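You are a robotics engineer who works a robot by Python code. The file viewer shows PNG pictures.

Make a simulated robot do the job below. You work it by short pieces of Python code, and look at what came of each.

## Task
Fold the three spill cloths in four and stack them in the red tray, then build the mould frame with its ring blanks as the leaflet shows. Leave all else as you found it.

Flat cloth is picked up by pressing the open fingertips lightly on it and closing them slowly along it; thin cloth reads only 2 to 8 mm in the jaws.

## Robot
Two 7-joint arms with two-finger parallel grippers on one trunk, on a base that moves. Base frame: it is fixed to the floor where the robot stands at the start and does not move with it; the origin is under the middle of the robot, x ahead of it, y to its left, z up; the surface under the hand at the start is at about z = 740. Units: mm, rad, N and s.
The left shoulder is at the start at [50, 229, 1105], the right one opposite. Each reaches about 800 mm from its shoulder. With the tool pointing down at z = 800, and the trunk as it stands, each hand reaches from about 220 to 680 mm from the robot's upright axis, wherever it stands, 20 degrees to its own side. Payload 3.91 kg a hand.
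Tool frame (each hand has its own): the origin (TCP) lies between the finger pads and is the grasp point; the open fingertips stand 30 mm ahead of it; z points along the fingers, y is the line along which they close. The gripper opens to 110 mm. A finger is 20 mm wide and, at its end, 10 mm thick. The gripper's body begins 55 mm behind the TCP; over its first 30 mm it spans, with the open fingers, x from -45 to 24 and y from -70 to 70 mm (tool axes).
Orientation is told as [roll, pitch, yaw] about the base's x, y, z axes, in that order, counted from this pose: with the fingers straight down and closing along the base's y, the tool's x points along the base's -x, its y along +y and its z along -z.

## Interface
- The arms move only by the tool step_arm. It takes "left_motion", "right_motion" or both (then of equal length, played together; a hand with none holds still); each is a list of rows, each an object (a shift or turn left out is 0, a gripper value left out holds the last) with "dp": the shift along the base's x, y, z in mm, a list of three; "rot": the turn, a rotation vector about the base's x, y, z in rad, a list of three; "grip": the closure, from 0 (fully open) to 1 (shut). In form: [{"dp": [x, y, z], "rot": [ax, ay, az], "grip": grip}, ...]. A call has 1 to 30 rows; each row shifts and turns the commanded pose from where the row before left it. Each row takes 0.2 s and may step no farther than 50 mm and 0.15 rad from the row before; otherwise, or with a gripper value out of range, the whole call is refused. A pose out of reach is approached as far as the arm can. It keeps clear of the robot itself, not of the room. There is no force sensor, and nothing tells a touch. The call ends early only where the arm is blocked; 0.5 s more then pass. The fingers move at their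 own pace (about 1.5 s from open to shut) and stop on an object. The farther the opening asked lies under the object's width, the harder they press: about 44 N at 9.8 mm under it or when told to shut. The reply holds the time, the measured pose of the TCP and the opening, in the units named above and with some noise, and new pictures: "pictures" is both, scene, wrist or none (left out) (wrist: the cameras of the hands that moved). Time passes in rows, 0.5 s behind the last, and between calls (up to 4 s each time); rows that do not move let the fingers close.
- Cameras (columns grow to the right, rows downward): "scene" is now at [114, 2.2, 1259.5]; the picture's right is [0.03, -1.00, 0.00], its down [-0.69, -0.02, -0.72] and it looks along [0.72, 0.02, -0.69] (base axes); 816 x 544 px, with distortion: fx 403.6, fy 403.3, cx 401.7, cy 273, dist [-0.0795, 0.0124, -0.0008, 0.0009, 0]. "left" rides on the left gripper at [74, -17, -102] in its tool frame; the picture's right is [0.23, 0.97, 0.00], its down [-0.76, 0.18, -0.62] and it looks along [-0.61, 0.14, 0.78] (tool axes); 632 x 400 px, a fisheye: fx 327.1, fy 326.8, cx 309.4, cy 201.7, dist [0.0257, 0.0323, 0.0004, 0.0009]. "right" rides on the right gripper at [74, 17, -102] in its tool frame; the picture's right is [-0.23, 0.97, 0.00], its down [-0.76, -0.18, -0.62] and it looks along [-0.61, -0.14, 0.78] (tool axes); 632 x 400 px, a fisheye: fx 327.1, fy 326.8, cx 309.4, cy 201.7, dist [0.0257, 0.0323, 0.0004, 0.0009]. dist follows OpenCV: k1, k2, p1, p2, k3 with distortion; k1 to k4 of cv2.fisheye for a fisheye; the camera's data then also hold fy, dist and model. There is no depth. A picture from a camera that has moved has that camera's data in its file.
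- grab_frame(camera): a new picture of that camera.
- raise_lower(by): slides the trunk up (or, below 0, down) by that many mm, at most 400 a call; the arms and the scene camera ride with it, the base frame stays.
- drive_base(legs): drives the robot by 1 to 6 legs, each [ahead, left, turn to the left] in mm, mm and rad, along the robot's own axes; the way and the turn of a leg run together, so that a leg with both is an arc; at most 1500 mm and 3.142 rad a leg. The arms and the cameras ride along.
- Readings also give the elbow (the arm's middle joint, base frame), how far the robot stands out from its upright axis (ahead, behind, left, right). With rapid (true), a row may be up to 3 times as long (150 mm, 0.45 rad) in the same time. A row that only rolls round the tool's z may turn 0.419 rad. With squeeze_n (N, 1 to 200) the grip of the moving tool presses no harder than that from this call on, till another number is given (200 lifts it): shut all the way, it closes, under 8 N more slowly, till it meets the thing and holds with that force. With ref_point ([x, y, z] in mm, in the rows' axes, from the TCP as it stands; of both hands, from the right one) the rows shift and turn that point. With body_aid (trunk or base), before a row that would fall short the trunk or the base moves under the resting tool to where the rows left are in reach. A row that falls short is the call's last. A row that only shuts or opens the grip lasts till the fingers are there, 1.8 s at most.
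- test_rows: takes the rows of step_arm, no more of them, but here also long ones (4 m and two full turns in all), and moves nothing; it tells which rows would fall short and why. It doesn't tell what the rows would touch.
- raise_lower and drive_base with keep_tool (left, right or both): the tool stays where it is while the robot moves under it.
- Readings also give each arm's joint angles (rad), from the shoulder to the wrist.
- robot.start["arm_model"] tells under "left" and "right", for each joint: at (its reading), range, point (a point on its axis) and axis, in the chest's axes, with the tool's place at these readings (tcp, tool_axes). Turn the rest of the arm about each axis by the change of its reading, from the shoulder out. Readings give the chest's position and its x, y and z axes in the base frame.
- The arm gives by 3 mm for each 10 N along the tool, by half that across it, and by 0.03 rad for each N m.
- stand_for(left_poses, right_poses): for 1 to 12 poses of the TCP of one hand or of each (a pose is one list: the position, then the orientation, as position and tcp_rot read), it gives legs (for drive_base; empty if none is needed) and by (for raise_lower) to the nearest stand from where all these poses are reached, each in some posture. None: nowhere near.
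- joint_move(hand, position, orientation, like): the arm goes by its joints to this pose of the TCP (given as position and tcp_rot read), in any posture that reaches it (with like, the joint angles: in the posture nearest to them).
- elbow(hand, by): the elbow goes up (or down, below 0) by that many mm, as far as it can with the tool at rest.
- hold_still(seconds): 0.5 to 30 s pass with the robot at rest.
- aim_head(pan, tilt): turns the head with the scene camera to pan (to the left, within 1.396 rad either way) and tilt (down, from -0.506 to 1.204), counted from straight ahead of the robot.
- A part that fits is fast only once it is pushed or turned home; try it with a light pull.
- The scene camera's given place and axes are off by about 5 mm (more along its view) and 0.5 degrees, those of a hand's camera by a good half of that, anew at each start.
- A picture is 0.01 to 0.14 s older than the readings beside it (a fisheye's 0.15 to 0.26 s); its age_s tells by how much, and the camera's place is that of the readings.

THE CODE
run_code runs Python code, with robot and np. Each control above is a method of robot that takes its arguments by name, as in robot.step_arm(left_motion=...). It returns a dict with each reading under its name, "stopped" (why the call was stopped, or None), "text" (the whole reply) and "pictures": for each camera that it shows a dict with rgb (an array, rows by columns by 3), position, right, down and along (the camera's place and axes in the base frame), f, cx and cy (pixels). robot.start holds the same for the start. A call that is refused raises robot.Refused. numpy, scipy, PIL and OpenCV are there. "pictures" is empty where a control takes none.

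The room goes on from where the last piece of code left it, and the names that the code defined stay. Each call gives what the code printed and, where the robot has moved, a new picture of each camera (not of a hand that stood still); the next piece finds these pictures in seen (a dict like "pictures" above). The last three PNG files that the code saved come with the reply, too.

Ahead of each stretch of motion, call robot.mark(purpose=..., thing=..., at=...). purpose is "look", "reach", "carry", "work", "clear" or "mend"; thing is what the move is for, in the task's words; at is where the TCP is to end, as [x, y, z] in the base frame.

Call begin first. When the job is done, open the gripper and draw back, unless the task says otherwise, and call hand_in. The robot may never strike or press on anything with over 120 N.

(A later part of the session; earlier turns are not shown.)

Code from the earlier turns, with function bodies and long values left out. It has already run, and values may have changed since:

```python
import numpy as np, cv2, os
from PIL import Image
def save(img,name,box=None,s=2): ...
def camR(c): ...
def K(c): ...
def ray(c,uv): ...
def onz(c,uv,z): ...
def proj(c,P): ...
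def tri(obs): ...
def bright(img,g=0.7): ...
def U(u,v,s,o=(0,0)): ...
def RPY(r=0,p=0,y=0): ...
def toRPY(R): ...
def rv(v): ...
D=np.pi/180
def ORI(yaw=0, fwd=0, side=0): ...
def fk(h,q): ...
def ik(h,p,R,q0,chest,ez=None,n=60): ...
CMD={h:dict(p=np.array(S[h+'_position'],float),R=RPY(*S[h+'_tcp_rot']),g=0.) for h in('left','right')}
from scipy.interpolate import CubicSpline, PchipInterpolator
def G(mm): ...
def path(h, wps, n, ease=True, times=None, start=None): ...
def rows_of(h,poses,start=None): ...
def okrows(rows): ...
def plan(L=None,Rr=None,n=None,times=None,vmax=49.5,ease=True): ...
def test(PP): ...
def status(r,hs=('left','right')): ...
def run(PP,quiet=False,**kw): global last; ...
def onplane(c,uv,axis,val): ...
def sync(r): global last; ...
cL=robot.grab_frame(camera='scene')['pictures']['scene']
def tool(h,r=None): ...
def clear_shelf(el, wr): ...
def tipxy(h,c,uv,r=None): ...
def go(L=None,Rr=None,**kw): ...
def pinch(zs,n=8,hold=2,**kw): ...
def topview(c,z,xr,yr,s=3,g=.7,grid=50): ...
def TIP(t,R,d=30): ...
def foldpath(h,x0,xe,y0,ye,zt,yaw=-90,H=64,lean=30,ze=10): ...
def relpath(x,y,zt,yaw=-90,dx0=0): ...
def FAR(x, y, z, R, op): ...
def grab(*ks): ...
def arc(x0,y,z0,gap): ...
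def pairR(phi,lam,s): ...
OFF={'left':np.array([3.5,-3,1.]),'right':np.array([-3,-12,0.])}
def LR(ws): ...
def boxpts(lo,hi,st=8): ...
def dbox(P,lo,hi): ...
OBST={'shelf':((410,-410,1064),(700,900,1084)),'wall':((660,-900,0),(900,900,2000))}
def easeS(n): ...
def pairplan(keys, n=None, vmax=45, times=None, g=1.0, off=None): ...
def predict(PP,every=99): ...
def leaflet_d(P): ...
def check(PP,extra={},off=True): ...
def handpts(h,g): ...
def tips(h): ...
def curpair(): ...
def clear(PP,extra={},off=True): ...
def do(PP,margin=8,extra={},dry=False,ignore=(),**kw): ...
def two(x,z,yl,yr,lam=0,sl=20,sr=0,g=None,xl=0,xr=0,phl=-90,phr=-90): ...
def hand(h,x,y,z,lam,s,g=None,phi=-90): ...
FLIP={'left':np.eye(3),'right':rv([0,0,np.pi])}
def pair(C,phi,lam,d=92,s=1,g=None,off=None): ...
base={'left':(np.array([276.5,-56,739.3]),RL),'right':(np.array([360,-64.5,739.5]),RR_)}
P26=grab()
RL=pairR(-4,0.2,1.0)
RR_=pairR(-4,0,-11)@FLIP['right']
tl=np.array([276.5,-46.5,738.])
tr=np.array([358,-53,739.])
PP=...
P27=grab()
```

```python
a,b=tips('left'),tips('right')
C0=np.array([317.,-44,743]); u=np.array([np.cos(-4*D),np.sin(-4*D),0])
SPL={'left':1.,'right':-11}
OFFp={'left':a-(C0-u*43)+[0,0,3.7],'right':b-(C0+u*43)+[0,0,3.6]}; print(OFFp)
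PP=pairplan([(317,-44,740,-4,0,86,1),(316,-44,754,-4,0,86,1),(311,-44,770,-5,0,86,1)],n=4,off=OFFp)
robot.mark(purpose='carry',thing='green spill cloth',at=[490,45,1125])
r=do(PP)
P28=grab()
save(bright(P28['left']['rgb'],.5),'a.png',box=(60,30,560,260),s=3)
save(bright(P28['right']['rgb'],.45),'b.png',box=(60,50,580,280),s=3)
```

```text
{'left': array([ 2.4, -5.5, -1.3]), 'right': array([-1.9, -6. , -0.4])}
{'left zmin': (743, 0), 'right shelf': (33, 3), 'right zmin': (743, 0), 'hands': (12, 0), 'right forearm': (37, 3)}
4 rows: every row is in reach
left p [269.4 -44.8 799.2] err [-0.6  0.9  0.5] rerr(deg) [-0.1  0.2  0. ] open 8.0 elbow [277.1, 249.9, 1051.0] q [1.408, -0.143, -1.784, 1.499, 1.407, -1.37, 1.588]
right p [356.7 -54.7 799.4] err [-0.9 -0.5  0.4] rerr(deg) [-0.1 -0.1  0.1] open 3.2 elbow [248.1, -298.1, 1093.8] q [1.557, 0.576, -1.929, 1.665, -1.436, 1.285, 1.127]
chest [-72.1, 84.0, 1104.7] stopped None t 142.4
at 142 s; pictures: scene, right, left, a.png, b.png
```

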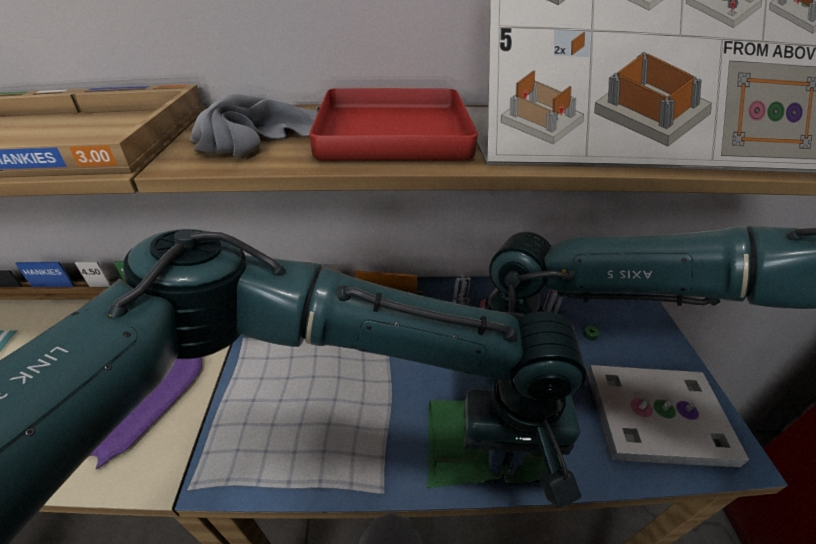

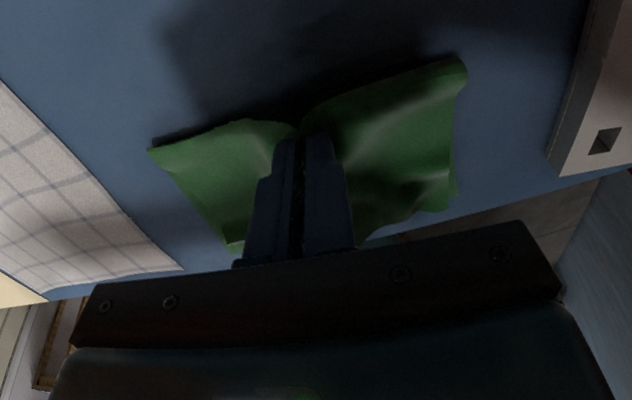

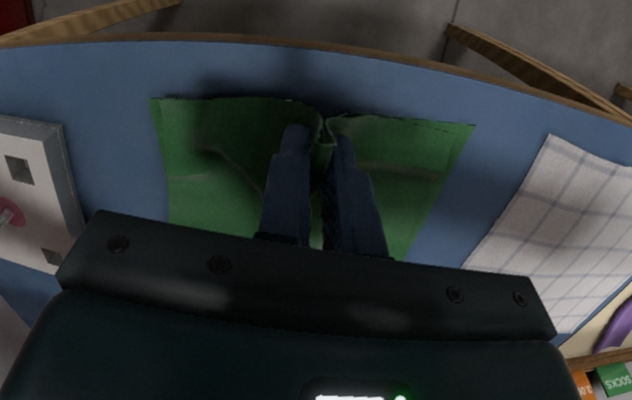

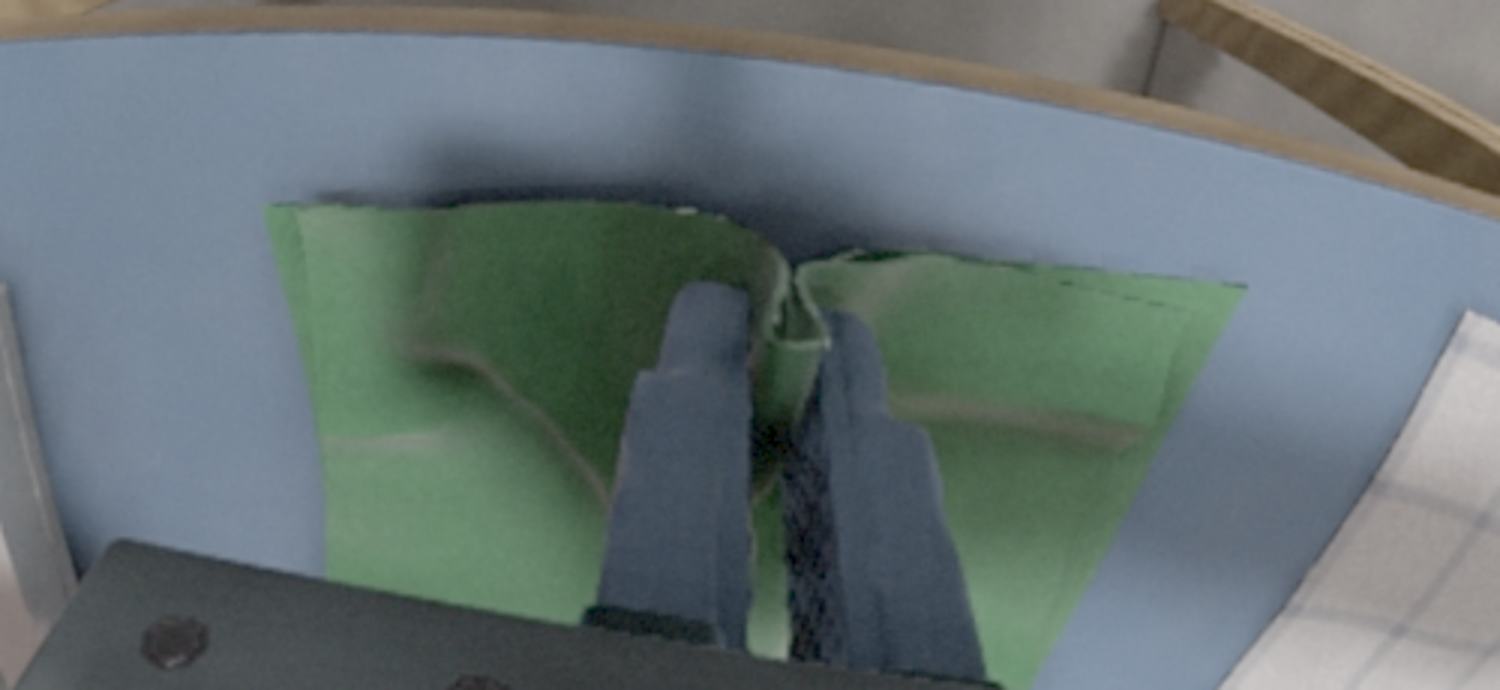

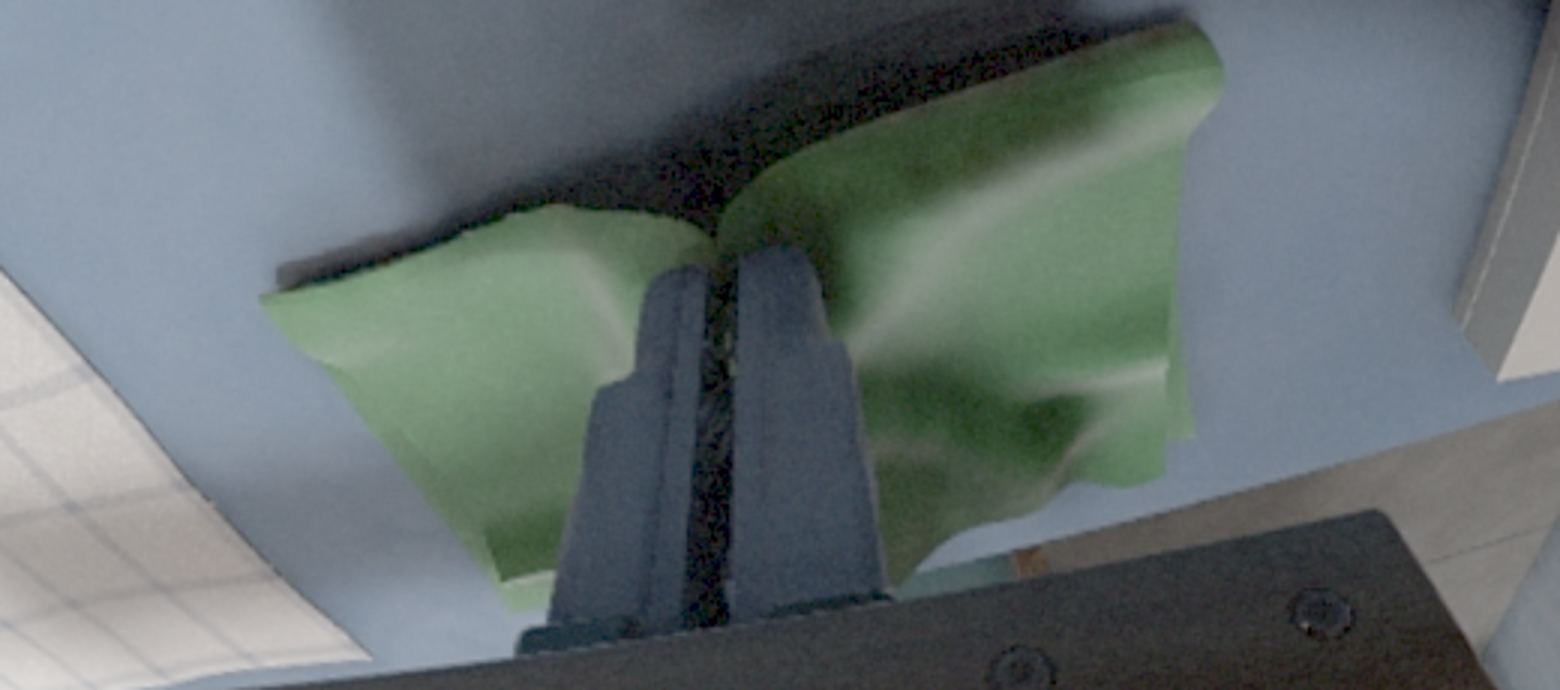

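```python
KEYS=[(311,-44,770,-5,0,86,1),(290,-42,812,-14,1,86,1),(272,-36,860,-30,4,86,1),(268,-22,915,-52,9,86,1),(280,22,1025,-78,22,86,1),(318,75,1150,-88,40,86,1),(385,98,1215,-90,52,86,1),(450,100,1218,-90,54,86,1)]
PPb=pairplan(KEYS,off=OFFp,vmax=42)
do(PPb,dry=True)
PPl=pairplan([KEYS[-1],(540,100,1212,-90,56,86,1),(608,100,1185,-90,58,86,1),(570,100,1135,-90,52,86,1),(520,100,1102,-90,45,86,1)],off=OFFp,vmax=30)
for i,(p,R,g) in enumerate(PPl['right']):
    W=handpts('right',g)@R.T+p-OFF['right']
    dd=[leaflet_d(w[None]) for w in W[::3]]; k=int(np.argmin(dd)); print(i,round(dd[k]),handpts('right',g)[::3][k],W[::3][k])
```

```text
{'left zmin': (775, 0), 'right shelf': (5, 2), 'right leaflet': (30, 2), 'right zmin': (775, 0), 'hands': (4, 9), 'right forearm': (13, 2)}
20 rows: every row is in reach
NOT OK ['right shelf', 'hands'] True
0 75 [ 10. -10.  30.] [ 468.2   53.2 1224.5]
1 64 [ 10. -10.  30.] [ 496.8   53.2 1223.5]
2 56 [ 10. -10.   0.] [ 513.6   47.5 1236.6]
3 31 [ 25. -60. -55.] [ 544.7   22.2 1296.7]
4 0 [ 97.5  -4.  -92. ] [ 525.4  -56.  1241.2]
5 3 [105.  -4. -92.] [ 507.7  -63.4 1211.4]
6 17 [105.  -4. -92.] [ 481.   -63.4 1188.6]
7 29 [ 25.  -68.  -62.5] [ 514.9   20.8 1214.5]
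8 29 [ 25.  -68.  -62.5] [ 508.4   20.8 1210.5]
at 142 s; pictures: scene
```

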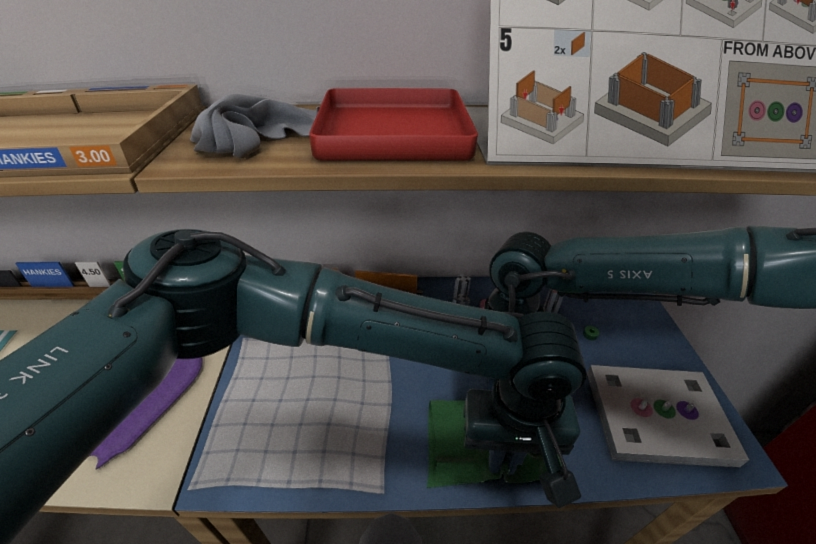

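```python
def pair2(k,g=None,off=None):
    x,y,z,phi,lam,d,sl,sr=k; off=off or OFF
    u=np.array([np.cos(phi*D),np.sin(phi*D),0]); C=np.array([x,y,z],float); out={}
    for h,sg,s in(('left',1,sl),('right',-1,sr)):
        R=pairR(phi,lam,s)@FLIP[h]; out[h]=(TIP(C-sg*u*d/2+off[h],R),R,g)
    return out
def pairplan(keys,n=None,vmax=45,times=None,g=1.,off=None,gs=None):
    Kk=np.array(keys,float)
    if times is None:
        dd=np.maximum(np.maximum(np.linalg.norm(np.diff(Kk[:,:3],axis=0),axis=1)/vmax,np.hypot(np.diff(Kk[:,3]),np.diff(Kk[:,4]))/7.3),.2); t=np.r_[0,np.cumsum(dd)]
    else: t=np.r_[0,times]
    f=PchipInterpolator(t/t[-1],np.c_[Kk,gs if gs is not None else np.full(len(Kk),g)])
    for k in([n] if n else range(max(2,int(t[-1]) if times is None else 2),90)):
        ws=[pair2(x[:8],float(np.clip(x[8],0,1)),off) for x in f(easeS(k))]
        PP={h:[w[h] for w in ws] for h in('left','right')}
        if n or all(okrows(rows_of(h,PP[h][1:],dict(zip('pRg',PP[h][0])))) for h in PP): break
    return PP
OFF0=OFF; OFF={h:OFFp[h]*[1,1,0] for h in OFFp}
KEYS=[(311,-44,770,-5,0,86,1,-11),(283,-42,806,-15,1,86,5,-9),(266,-36,855,-31,4,86,9,-6),(264,-22,912,-53,9,86,12,-4),(278,22,1025,-78,22,86,14,-2),(318,75,1150,-88,40,86,14,-2),(385,96,1212,-90,52,86,14,-2),(450,97,1215,-90,54,86,14,-2)]
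PPb=pairplan(KEYS,off=OFFp,vmax=42)
do(PPb,dry=True)
PPl=pairplan([KEYS[-1],(535,97,1208,-90,57,86,14,-2),(592,97,1180,-90,60,86,14,-2),(555,97,1132,-90,54,86,14,-2),(508,97,1102,-90,45,86,14,-2)],off=OFFp,vmax=30)
print(clear({h:PPb[h]+PPl[h] for h in PPb}))
```

```text
{'left zmin': (774, 0), 'right shelf': (22, 1), 'right leaflet': (37, 2), 'right zmin': (773, 0), 'hands': (11, 0), 'right forearm': (29, 1)}
20 rows: every row is in reach
{'left shelf': (8, 28), 'left wall': (61, 24), 'left leaflet': (99, 0), 'left zmin': (774, 0), 'right shelf': (10, 28), 'right wall': (63, 24), 'right leaflet': (30, 24), 'right zmin': (773, 0), 'hands': (11, 0), 'left forearm': (65, 3), 'right forearm': (29, 1)}
at 142 s; pictures: scene
```

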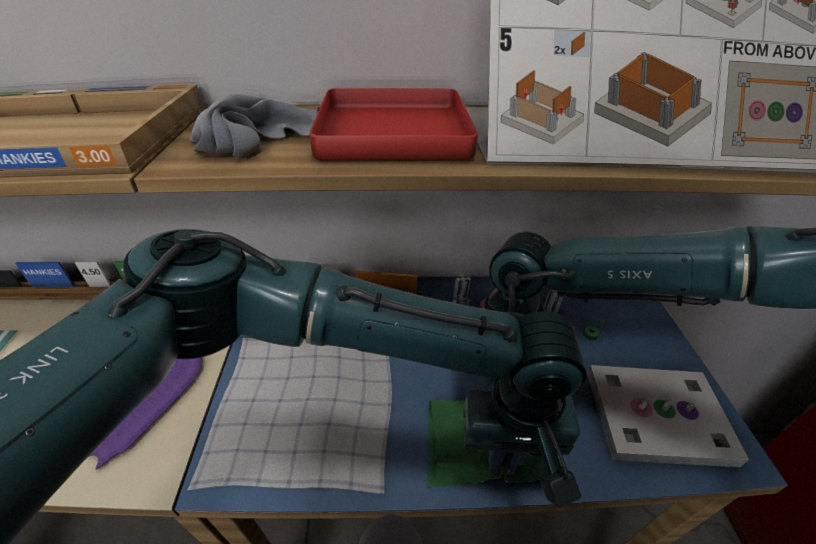

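```python
PPb=pairplan(KEYS,off=OFFp,vmax=36)
r=do(PPb)
P29=grab()
save(bright(P29['left']['rgb'],.7),'a.png',s=2.2)
save(bright(P29['right']['rgb'],.7),'b.png',s=2.2)
```

```text
{'left zmin': (774, 0), 'right shelf': (22, 1), 'right leaflet': (38, 2), 'right zmin': (773, 0), 'hands': (11, 0), 'right forearm': (29, 1)}
21 rows: every row is in reach
left p [ 428.9  142.6 1231.1] err [0.1 0.8 0.3] rerr(deg) [ 0.1 -0.1  0. ] open 3.8 elbow [219.0, 462.0, 1232.0] q [2.039, 0.564, -1.337, 1.838, 1.264, -1.415, -0.365]
right p [ 422.8   46.6 1232.6] err [-1.  -0.4  0.4] rerr(deg) [-0.2  0.3 -0.1] open 3.1 elbow [127.9, -224.1, 1365.1] q [2.648, 0.314, -2.037, 1.754, -1.503, 1.101, 2.96]
chest [-72.1, 83.9, 1105.1] stopped None t 147.2
at 148 s; pictures: scene, right, left, a.png, b.png
```

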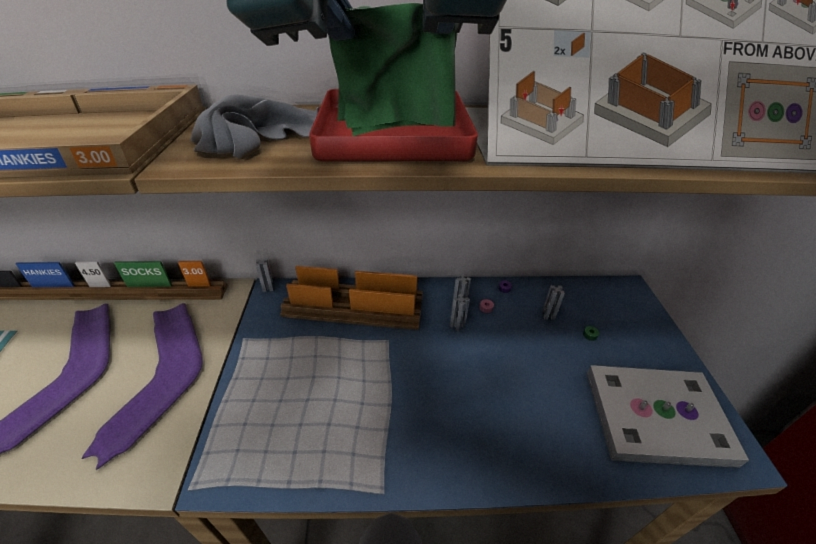

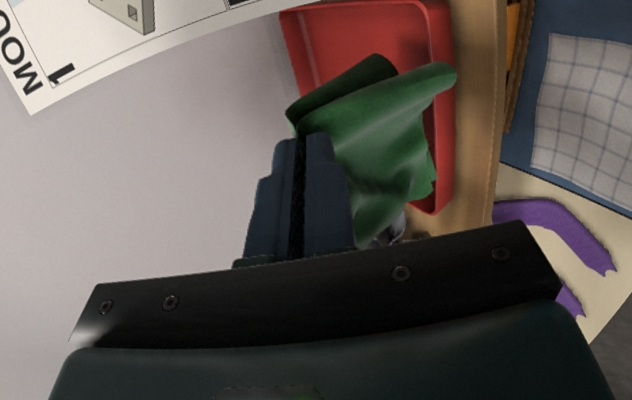

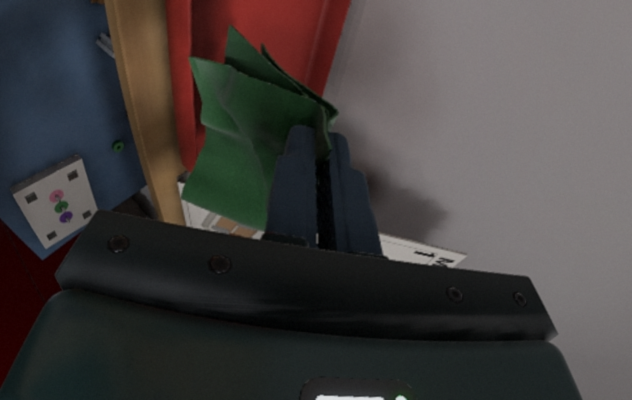

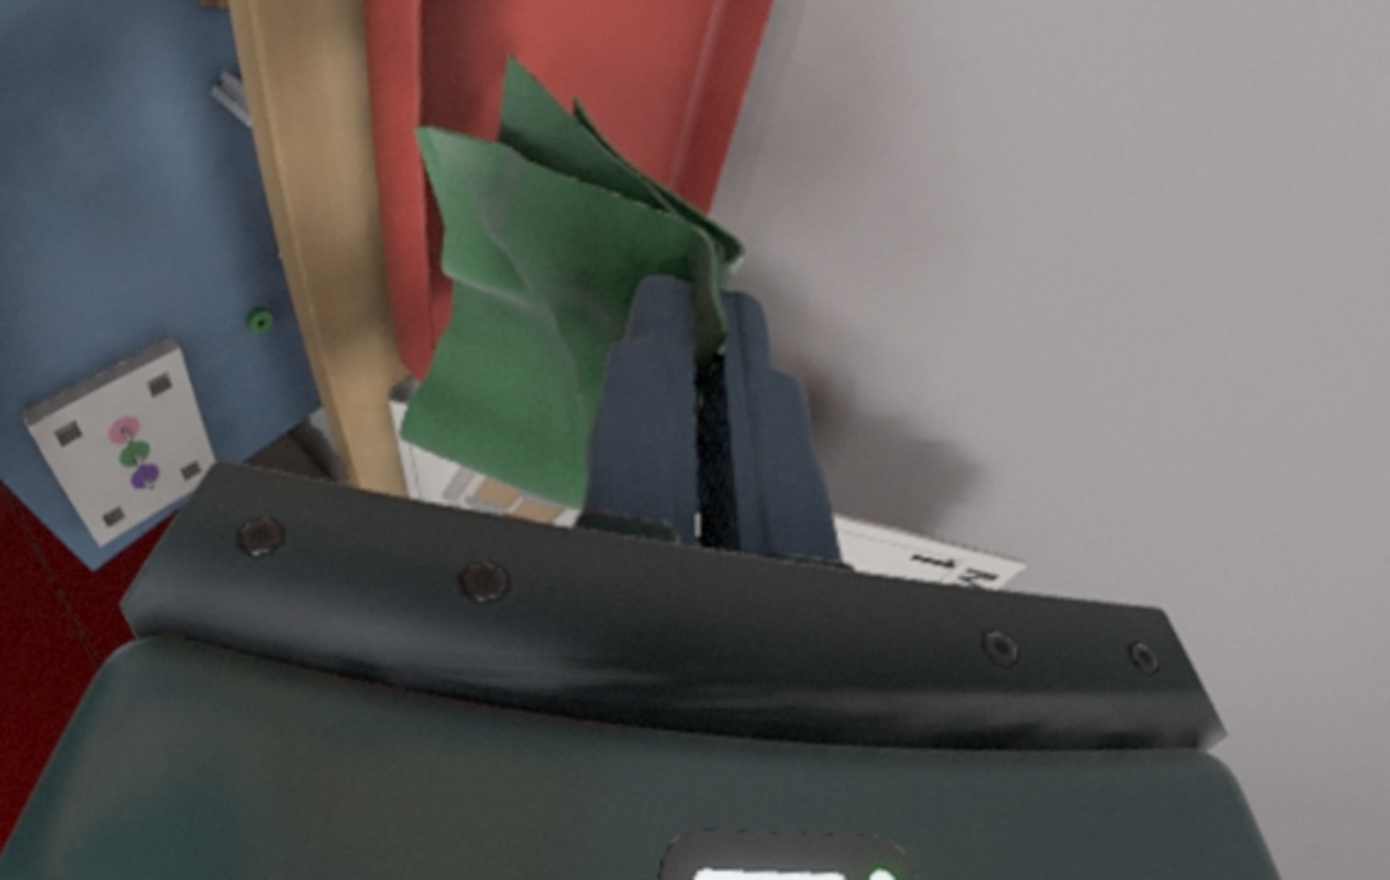

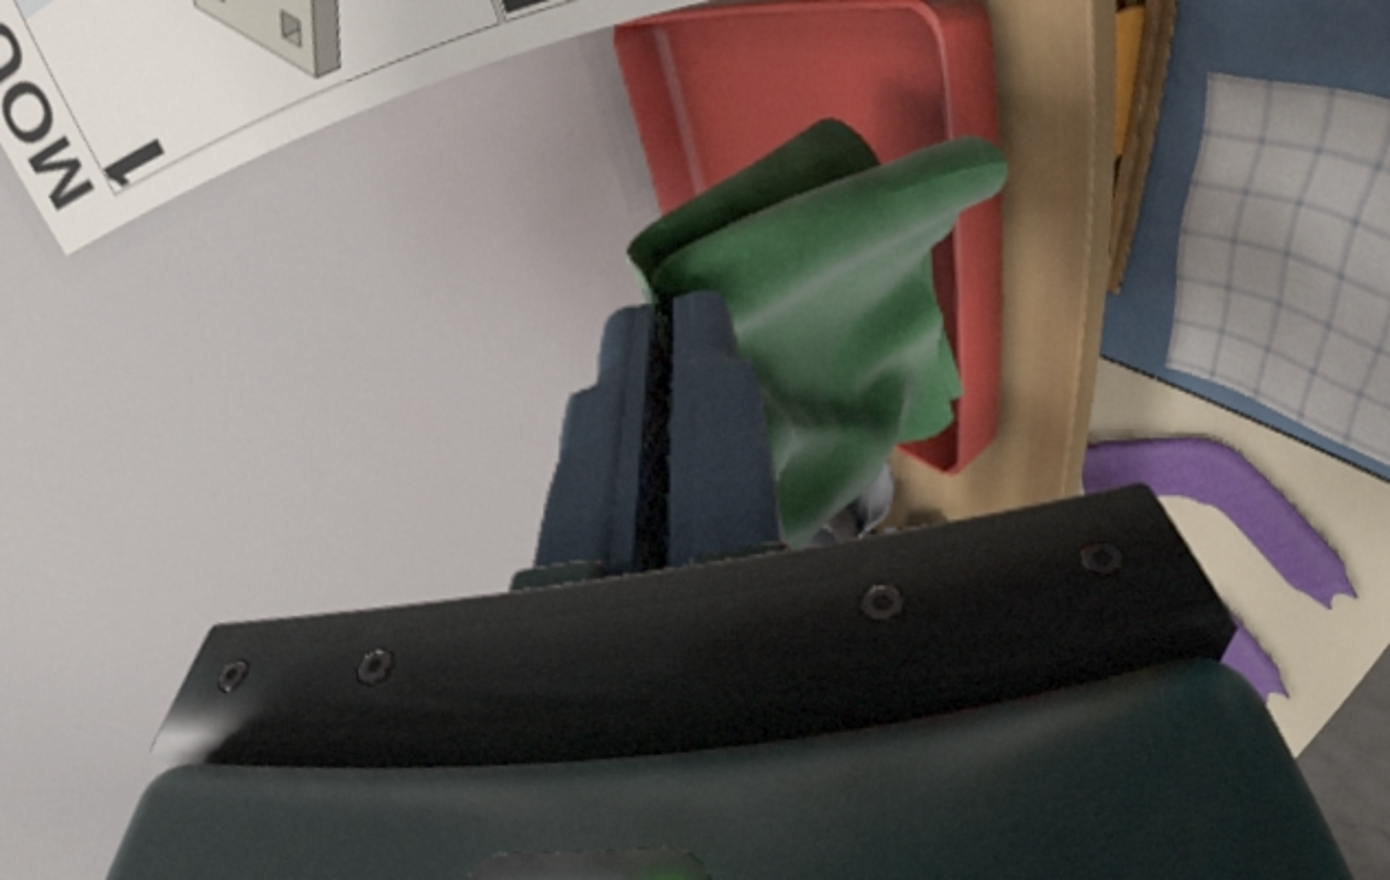

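```python
save(bright(P29['scene']['rgb'],.55),'a.png',box=(290,0,500,170),s=7)
l,r_,s_=P29['left'],P29['right'],P29['scene']
for z in(1105,1110):
    print(z,'R: near-left rim corner',onz(r_,U(950,474,2.2),z),'near rim',onz(r_,U(952,100,2.2),z),'far rim',onz(r_,U(640,140,2.2),z),'far-right corner',onz(r_,U(615,28,2.2),z),'right rim',onz(r_,U(800,3,2.2),z))
    print(z,'L: near rim',onz(l,U(420,50,2.2),z),'far rim',onz(l,U(750,80,2.2),z))
print('near-left corner',tri([(r_,U(950,474,2.2)),(s_,(311,134))]))
print('leaflet top corner',tri([(r_,U(68,255,2.2)),(l,U(1026,565,2.2)),(cL,(194,190))]))
print('leaflet bottom corner',tri([(l,U(392,402,2.2)),(s_,(487.5,162))]))
print(tips('left'),tips('right'))
```

```text
1105 R: near-left rim corner [ 457.8  178.8 1105. ] near rim [ 454.4   28.4 1105. ] far rim [ 634.4   62.9 1105. ] far-right corner [ 629.3    6.4 1105. ] right rim [ 510.3    0.5 1105. ]
1105 L: near rim [ 464.   154.2 1105. ] far rim [ 652.   101.2 1105. ]
1110 R: near-left rim corner [ 454.1  172.7 1110. ] near rim [ 450.8   26.6 1110. ] far rim [ 625.6   60.2 1110. ] far-right corner [ 620.7    5.3 1110. ] right rim [ 505.1   -0.4 1110. ]
1110 L: near rim [ 460.5  156.8 1110. ] far rim [ 642.6  105.5 1110. ]
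near-left corner (array([ 456.9,  177.7, 1107.4]), [1.2, 1.2])
leaflet top corner (array([ 607.3,   -7.2, 1344.8]), [2.0, 2.2, 0.4])
leaflet bottom corner (array([ 457.5,  -11.7, 1079.6]), [3.2, 3.2])
[ 452.4  134.5 1213.7] [ 448.1   48.  1214.6]
at 148 s; pictures: a.png
```

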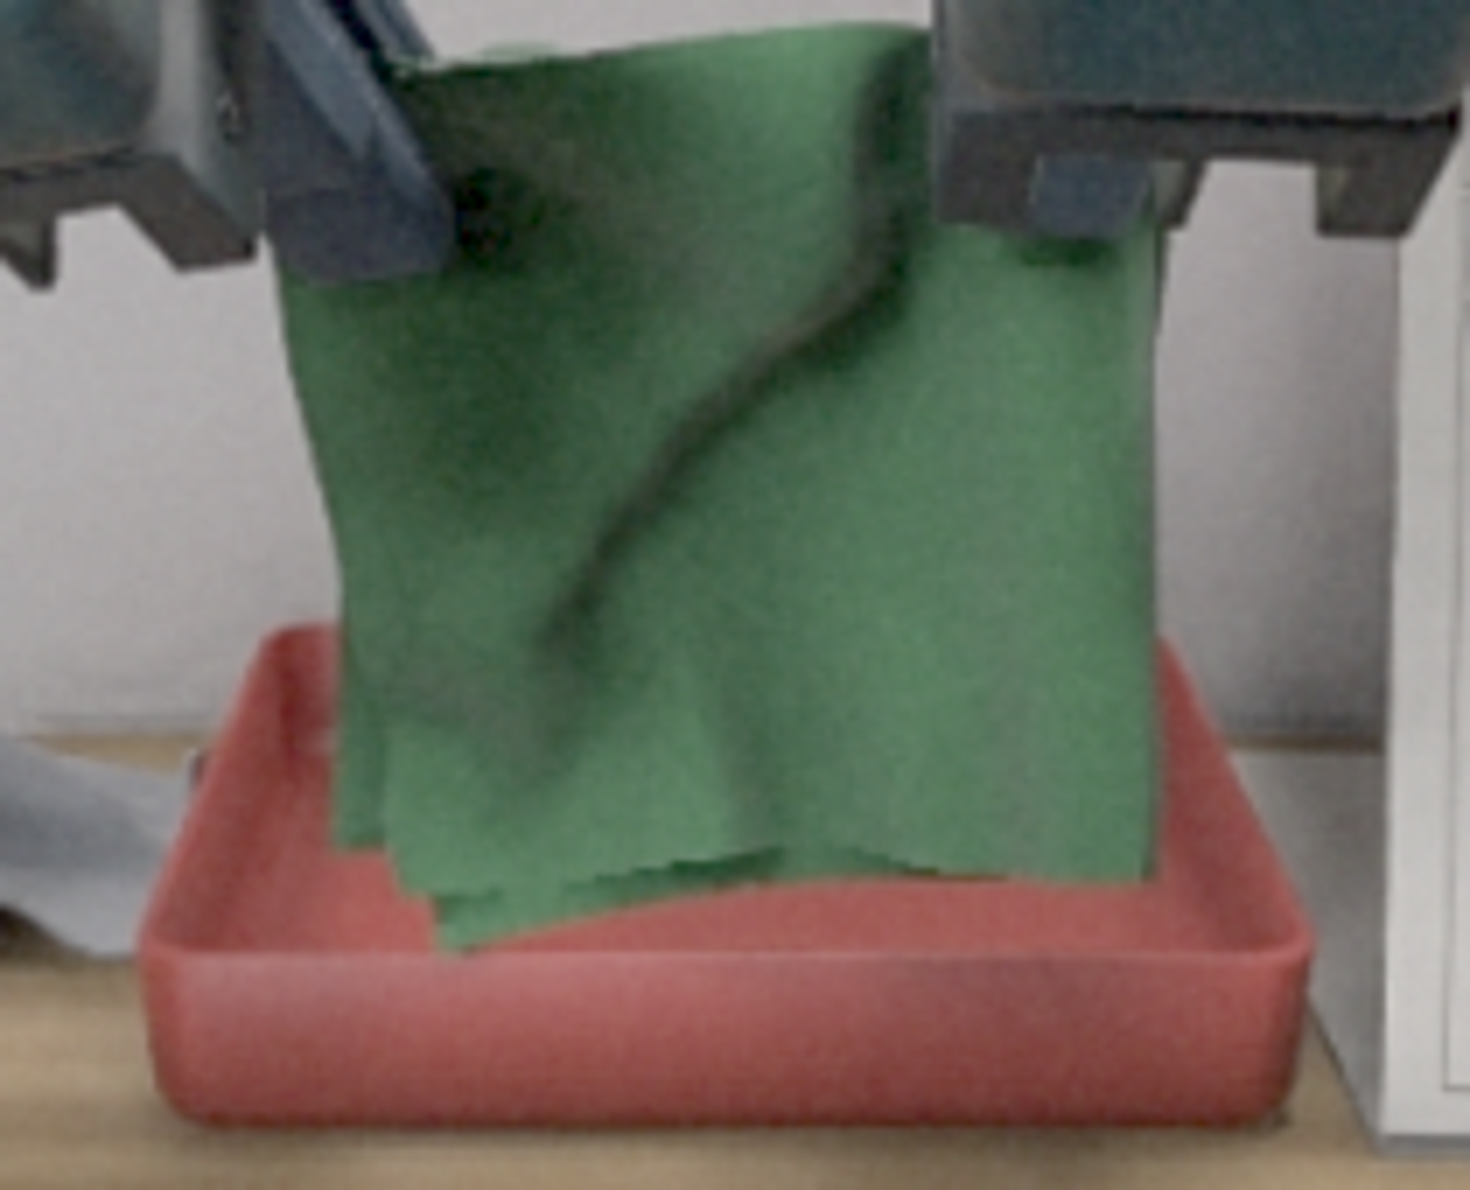

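```python
o=(290,0)
print('near half, left corner',tri([(l,U(418,128,2.2)),(s_,U(447,952,7,o))]),tri([(l,U(418,128,2.2)),(s_,U(402,892,7,o))]))
print('far half, left corner',tri([(l,U(511,56,2.2)),(s_,U(333,848,7,o))]),tri([(l,U(577,100,2.2)),(s_,U(333,848,7,o))]))
print('near half, right corner',tri([(l,U(402,435,2.2)),(s_,U(1150,882,7,o)),(r_,U(1000,165,2.2))]))
print('far half right corner', onplane(r_,U(835,120,2.2),1,38))
for P in ([450,134.5,1213.7],[448,48,1214.6]): print((proj(s_,P)-o+.5)*7)
```

```text
near half, left corner (array([ 460.5,  132.9, 1106.6]), [2.1, 2.1]) (array([ 454.1,  138.9, 1117.3]), [0.9, 0.9])
far half, left corner (array([ 486.8,  152.3, 1114.1]), [2.9, 2.9]) (array([ 494.9,  147.4, 1121.9]), [14.3, 14.3])
near half, right corner (array([ 428.3,   34.5, 1128.5]), [4.5, 1.5, 3.7])
far half right corner [ 496.2   38.  1111.6]
[379.8 150.6]
[1071.   142.5]
at 148 s; pictures: none, as the robot has not moved
```

```python
def leaflet_d(P):
    a=np.array([451,1080.]);b=np.array([598,1345.]); n=np.array([-(b-a)[1],(b-a)[0]]);n/=np.linalg.norm(n)
    d=np.maximum(np.maximum((P[:,[0,2]]-a)@n,P[:,2]-b[1]),1080-P[:,2]); dy=P[:,1]+7
    return np.hypot(np.maximum(d,0),np.maximum(dy,0)).min()
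TRAYRIM={'rimN':((455,0,1080),(461,180,1107)),'rimF':((631,0,1080),(640,180,1107)),'rimR':((455,-1,1080),(640,4,1107)),'rimL':((455,175,1080),(640,181,1107))}
OBST['shelf']=((410,-410,1064),(700,900,1082))
LAY=[KEYS[-1],(490,96,1224,-90,56,86,14,-2),(570,95,1220,-90,60,86,14,-2),(614,95,1203,-90,62,86,14,-2),(612,95,1186,-90,62,86,14,-2),(584,95,1166,-90,59,86,14,-2),(545,95,1134,-90,51,86,14,-2),(516,95,1111,-90,44,86,14,-2),(506,95,1102,-90,41,86,14,-2)]
PPl=pairplan(LAY,off=OFFp,vmax=17,times=[2,5,7.5,9,11.5,15,18,19.5],n=22)
r=do(PPl,extra=TRAYRIM,margin=6)
P30=grab()
save(bright(P30['scene']['rgb'],.55),'a.png',box=(290,20,500,170),s=7)
save(bright(P30['left']['rgb'],.7),'b.png',box=(150,0,600,280),s=3)
save(bright(P30['right']['rgb'],.7),'c.png',box=(50,0,500,280),s=3)
```

```text
{'left shelf': (10, 21), 'left wall': (39, 8), 'left rimN': (14, 21), 'left rimL': (20, 20), 'left zmin': (1092, 21), 'right shelf': (13, 21), 'right rimN': (14, 21), 'right rimR': (37, 19), 'right leaflet': (29, 9), 'right zmin': (1095, 21), 'hands': (17, 0)}
22 rows: every row is in reach
left p [ 488.9  140.1 1122.4] err [-0.4  0.3 -0.3] rerr(deg) [ 0.   0.1 -0.1] open 3.8 elbow [246.2, 449.0, 1183.1] q [1.843, 0.518, -1.426, 1.667, 1.292, -1.307, -0.459]
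right p [ 482.8   44.5 1124. ] err [-1.6 -0.5 -0.2] rerr(deg) [-0.1 -0.2  0.2] open 3.1 elbow [202.9, -217.0, 1306.1] q [2.33, 0.291, -2.037, 1.609, -1.536, 1.08, 2.866]
chest [-72.1, 83.9, 1104.8] stopped None t 152.9
at 153 s; pictures: scene, right, left, a.png, b.png, c.png
```

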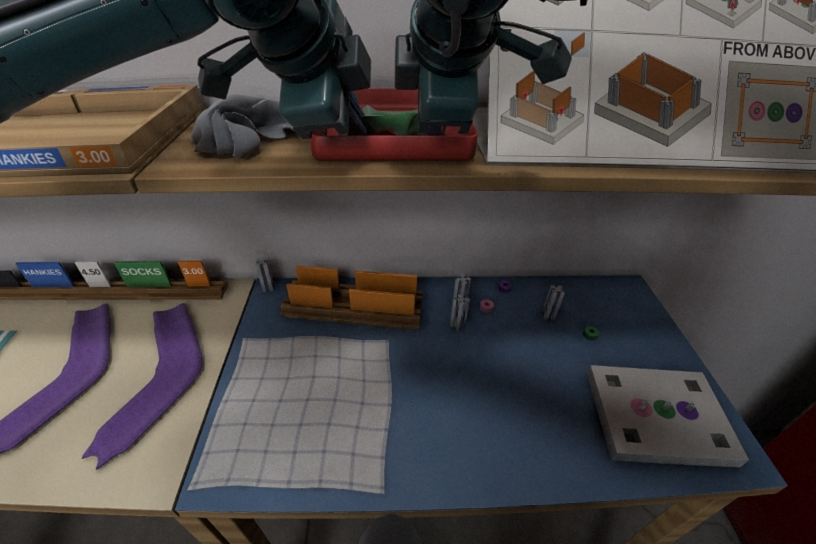

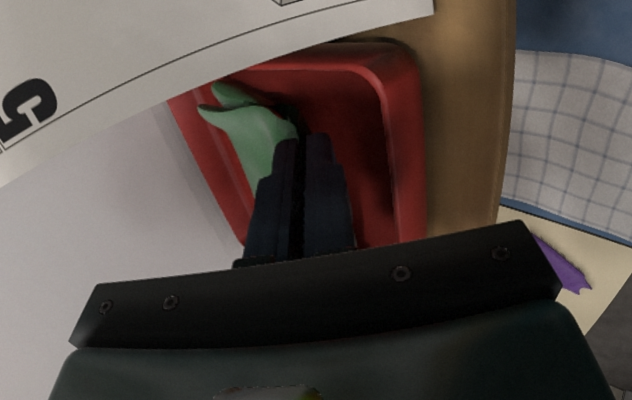

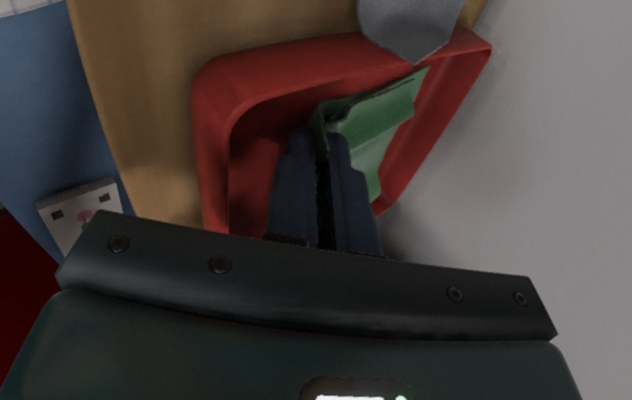

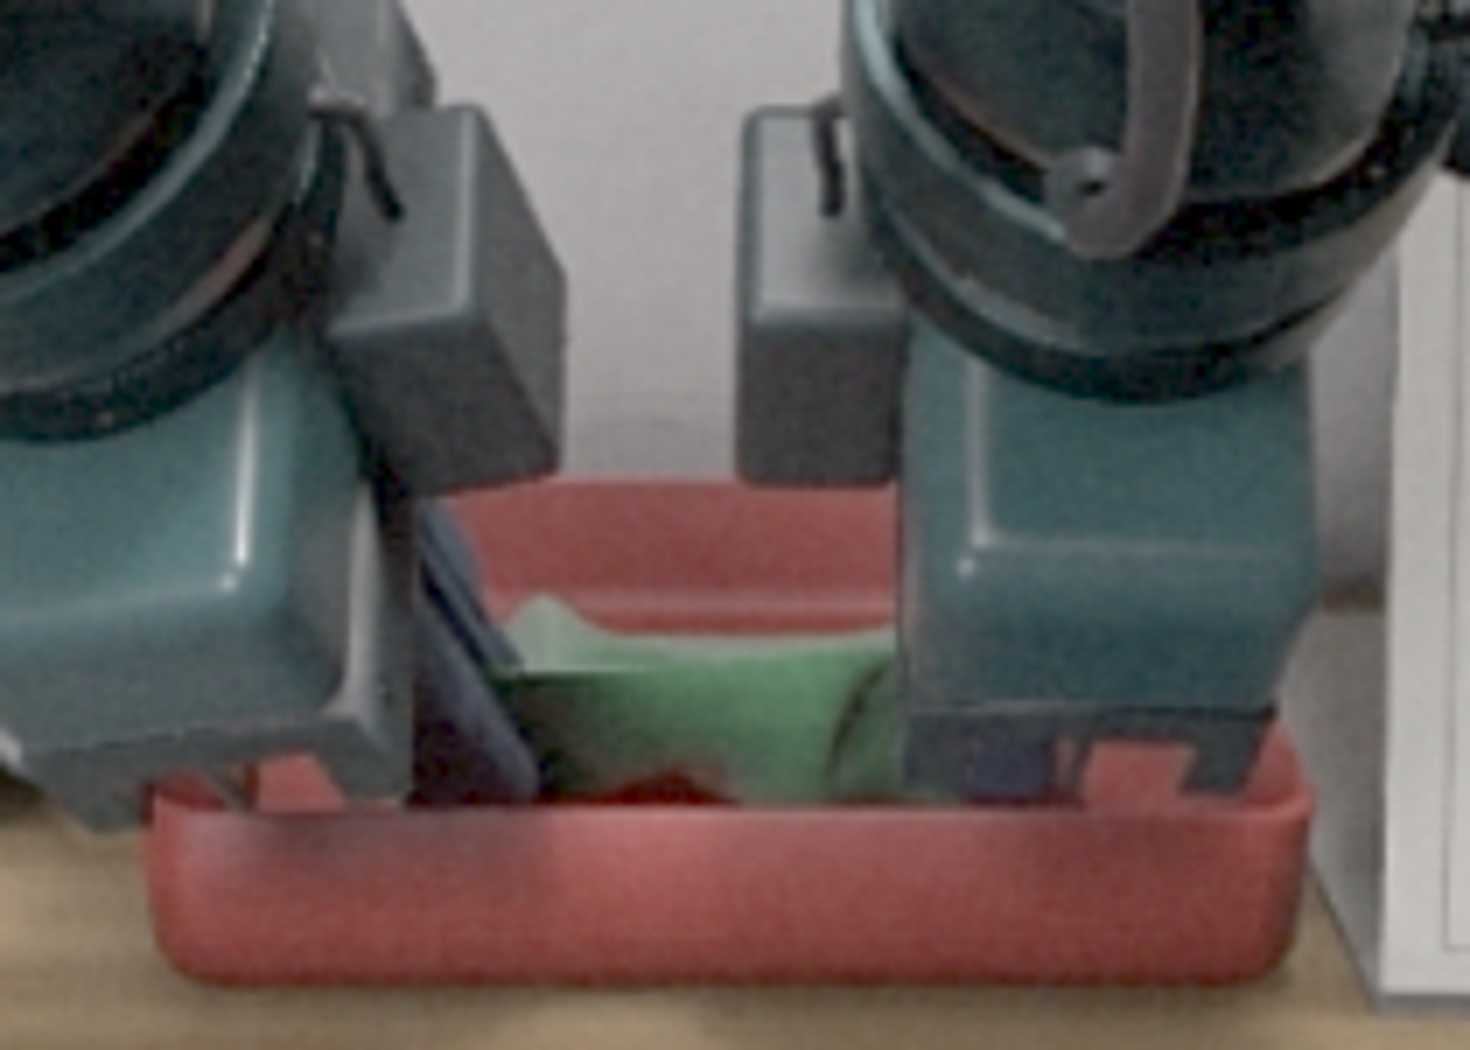

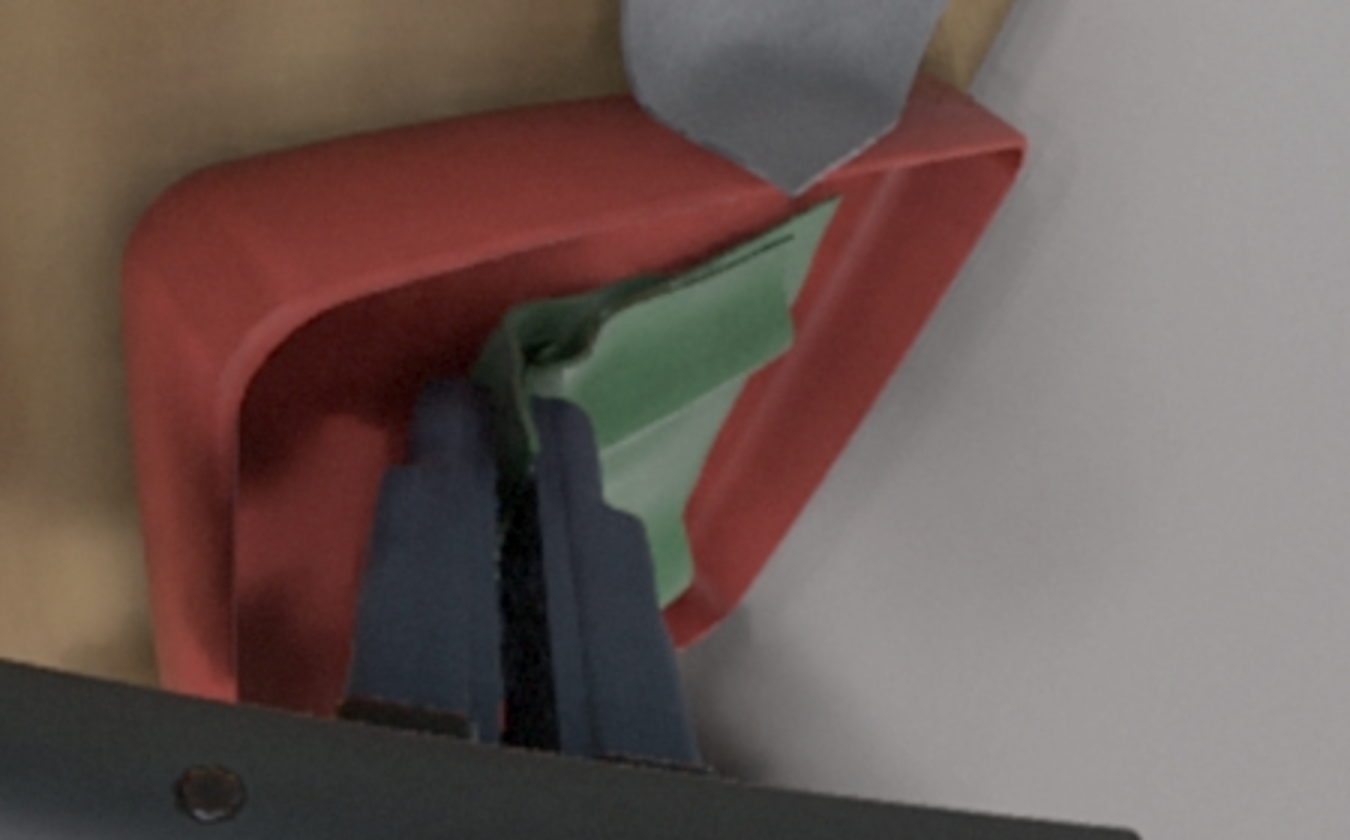

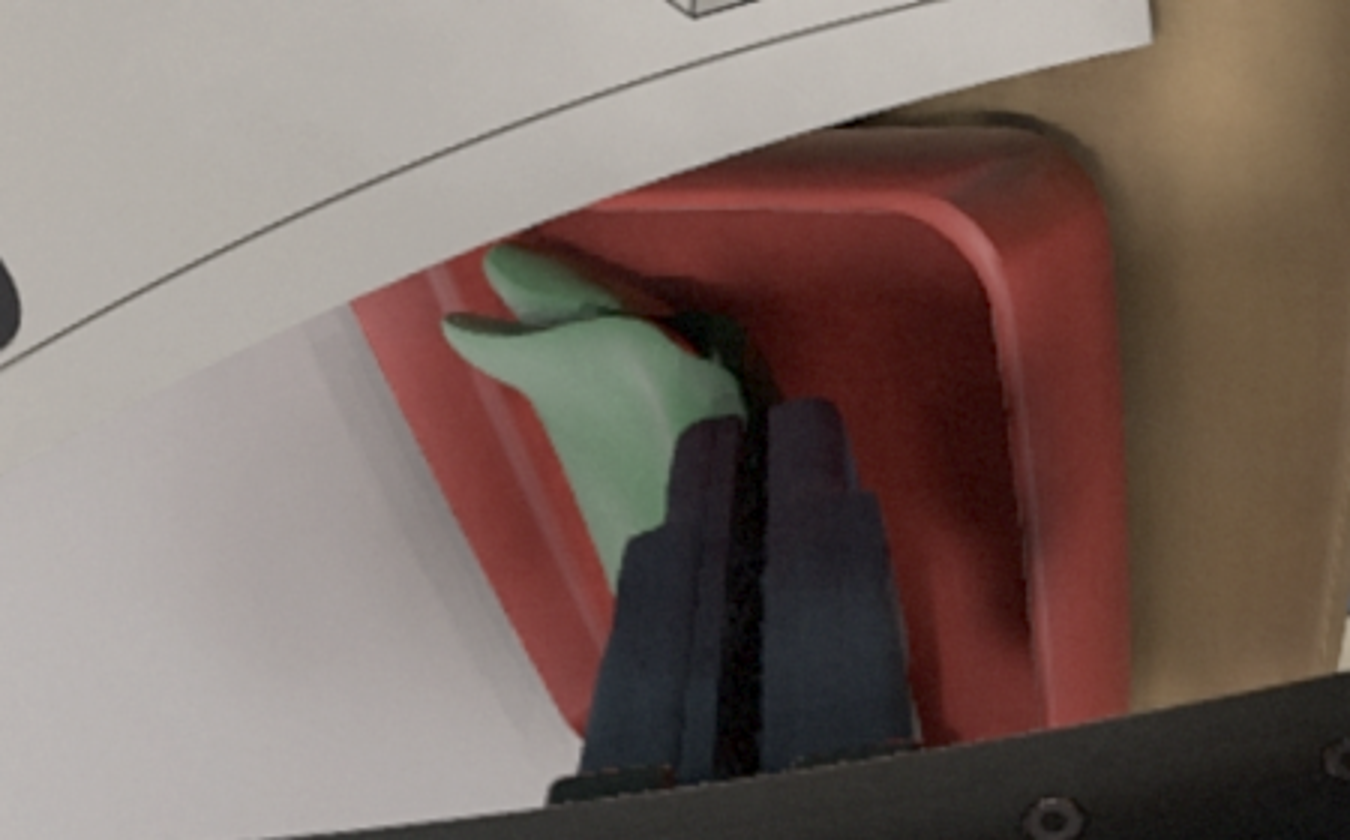

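```python
REL=[LAY[-1],(506,95,1103,-90,41,86,14,-2),(502,95,1108,-90,41,86,14,-2),(484,95,1128,-90,41,88,14,-2),(452,95,1168,-90,41,100,14,-2),(420,95,1200,-90,41,125,14,-2)]
PP=pairplan(REL,off=OFFp,times=[2.5,4,7,9.5,11.5],n=12,gs=[1,G(15),G(17),G(18),G(20),G(24)])
robot.mark(purpose='clear',thing='green spill cloth',at=PP['right'][-1][0].tolist())
r=do(PP,extra=TRAYRIM,margin=4)
P31=grab()
save(bright(P31['scene']['rgb'],.55),'a.png',box=(290,50,500,170),s=7)
save(bright(P31['left']['rgb'],.7),'b.png',box=(100,0,550,280),s=3)
save(bright(P31['right']['rgb'],.7),'c.png',box=(100,0,550,280),s=3)
```

```text
{'left shelf': (6, 2), 'left rimN': (6, 4), 'left rimL': (19, 2), 'left zmin': (1088, 2), 'right shelf': (9, 2), 'right rimN': (7, 4), 'right rimR': (37, 0), 'right leaflet': (36, 0), 'right zmin': (1091, 2), 'hands': (17, 0)}
12 rows: every row is in reach
left p [ 402.5  159.9 1220.8] err [-0.8  0.6  0.1] rerr(deg) [-0.3  0.  -0.1] open 23.9 elbow [216.0, 469.0, 1227.9] q [2.026, 0.588, -1.267, 1.798, 1.492, -1.541, -0.401]
right p [ 396.8   25.4 1221.9] err [-1.6 -0.1 -0.3] rerr(deg) [-0.1 -0.1 -0. ] open 23.8 elbow [141.2, -251.0, 1345.9] q [2.569, 0.41, -1.911, 1.731, -1.333, 1.283, 2.815]
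chest [-72.3, 83.8, 1104.7] stopped None t 161.5
at 162 s; pictures: scene, right, left, a.png, b.png, c.png
```

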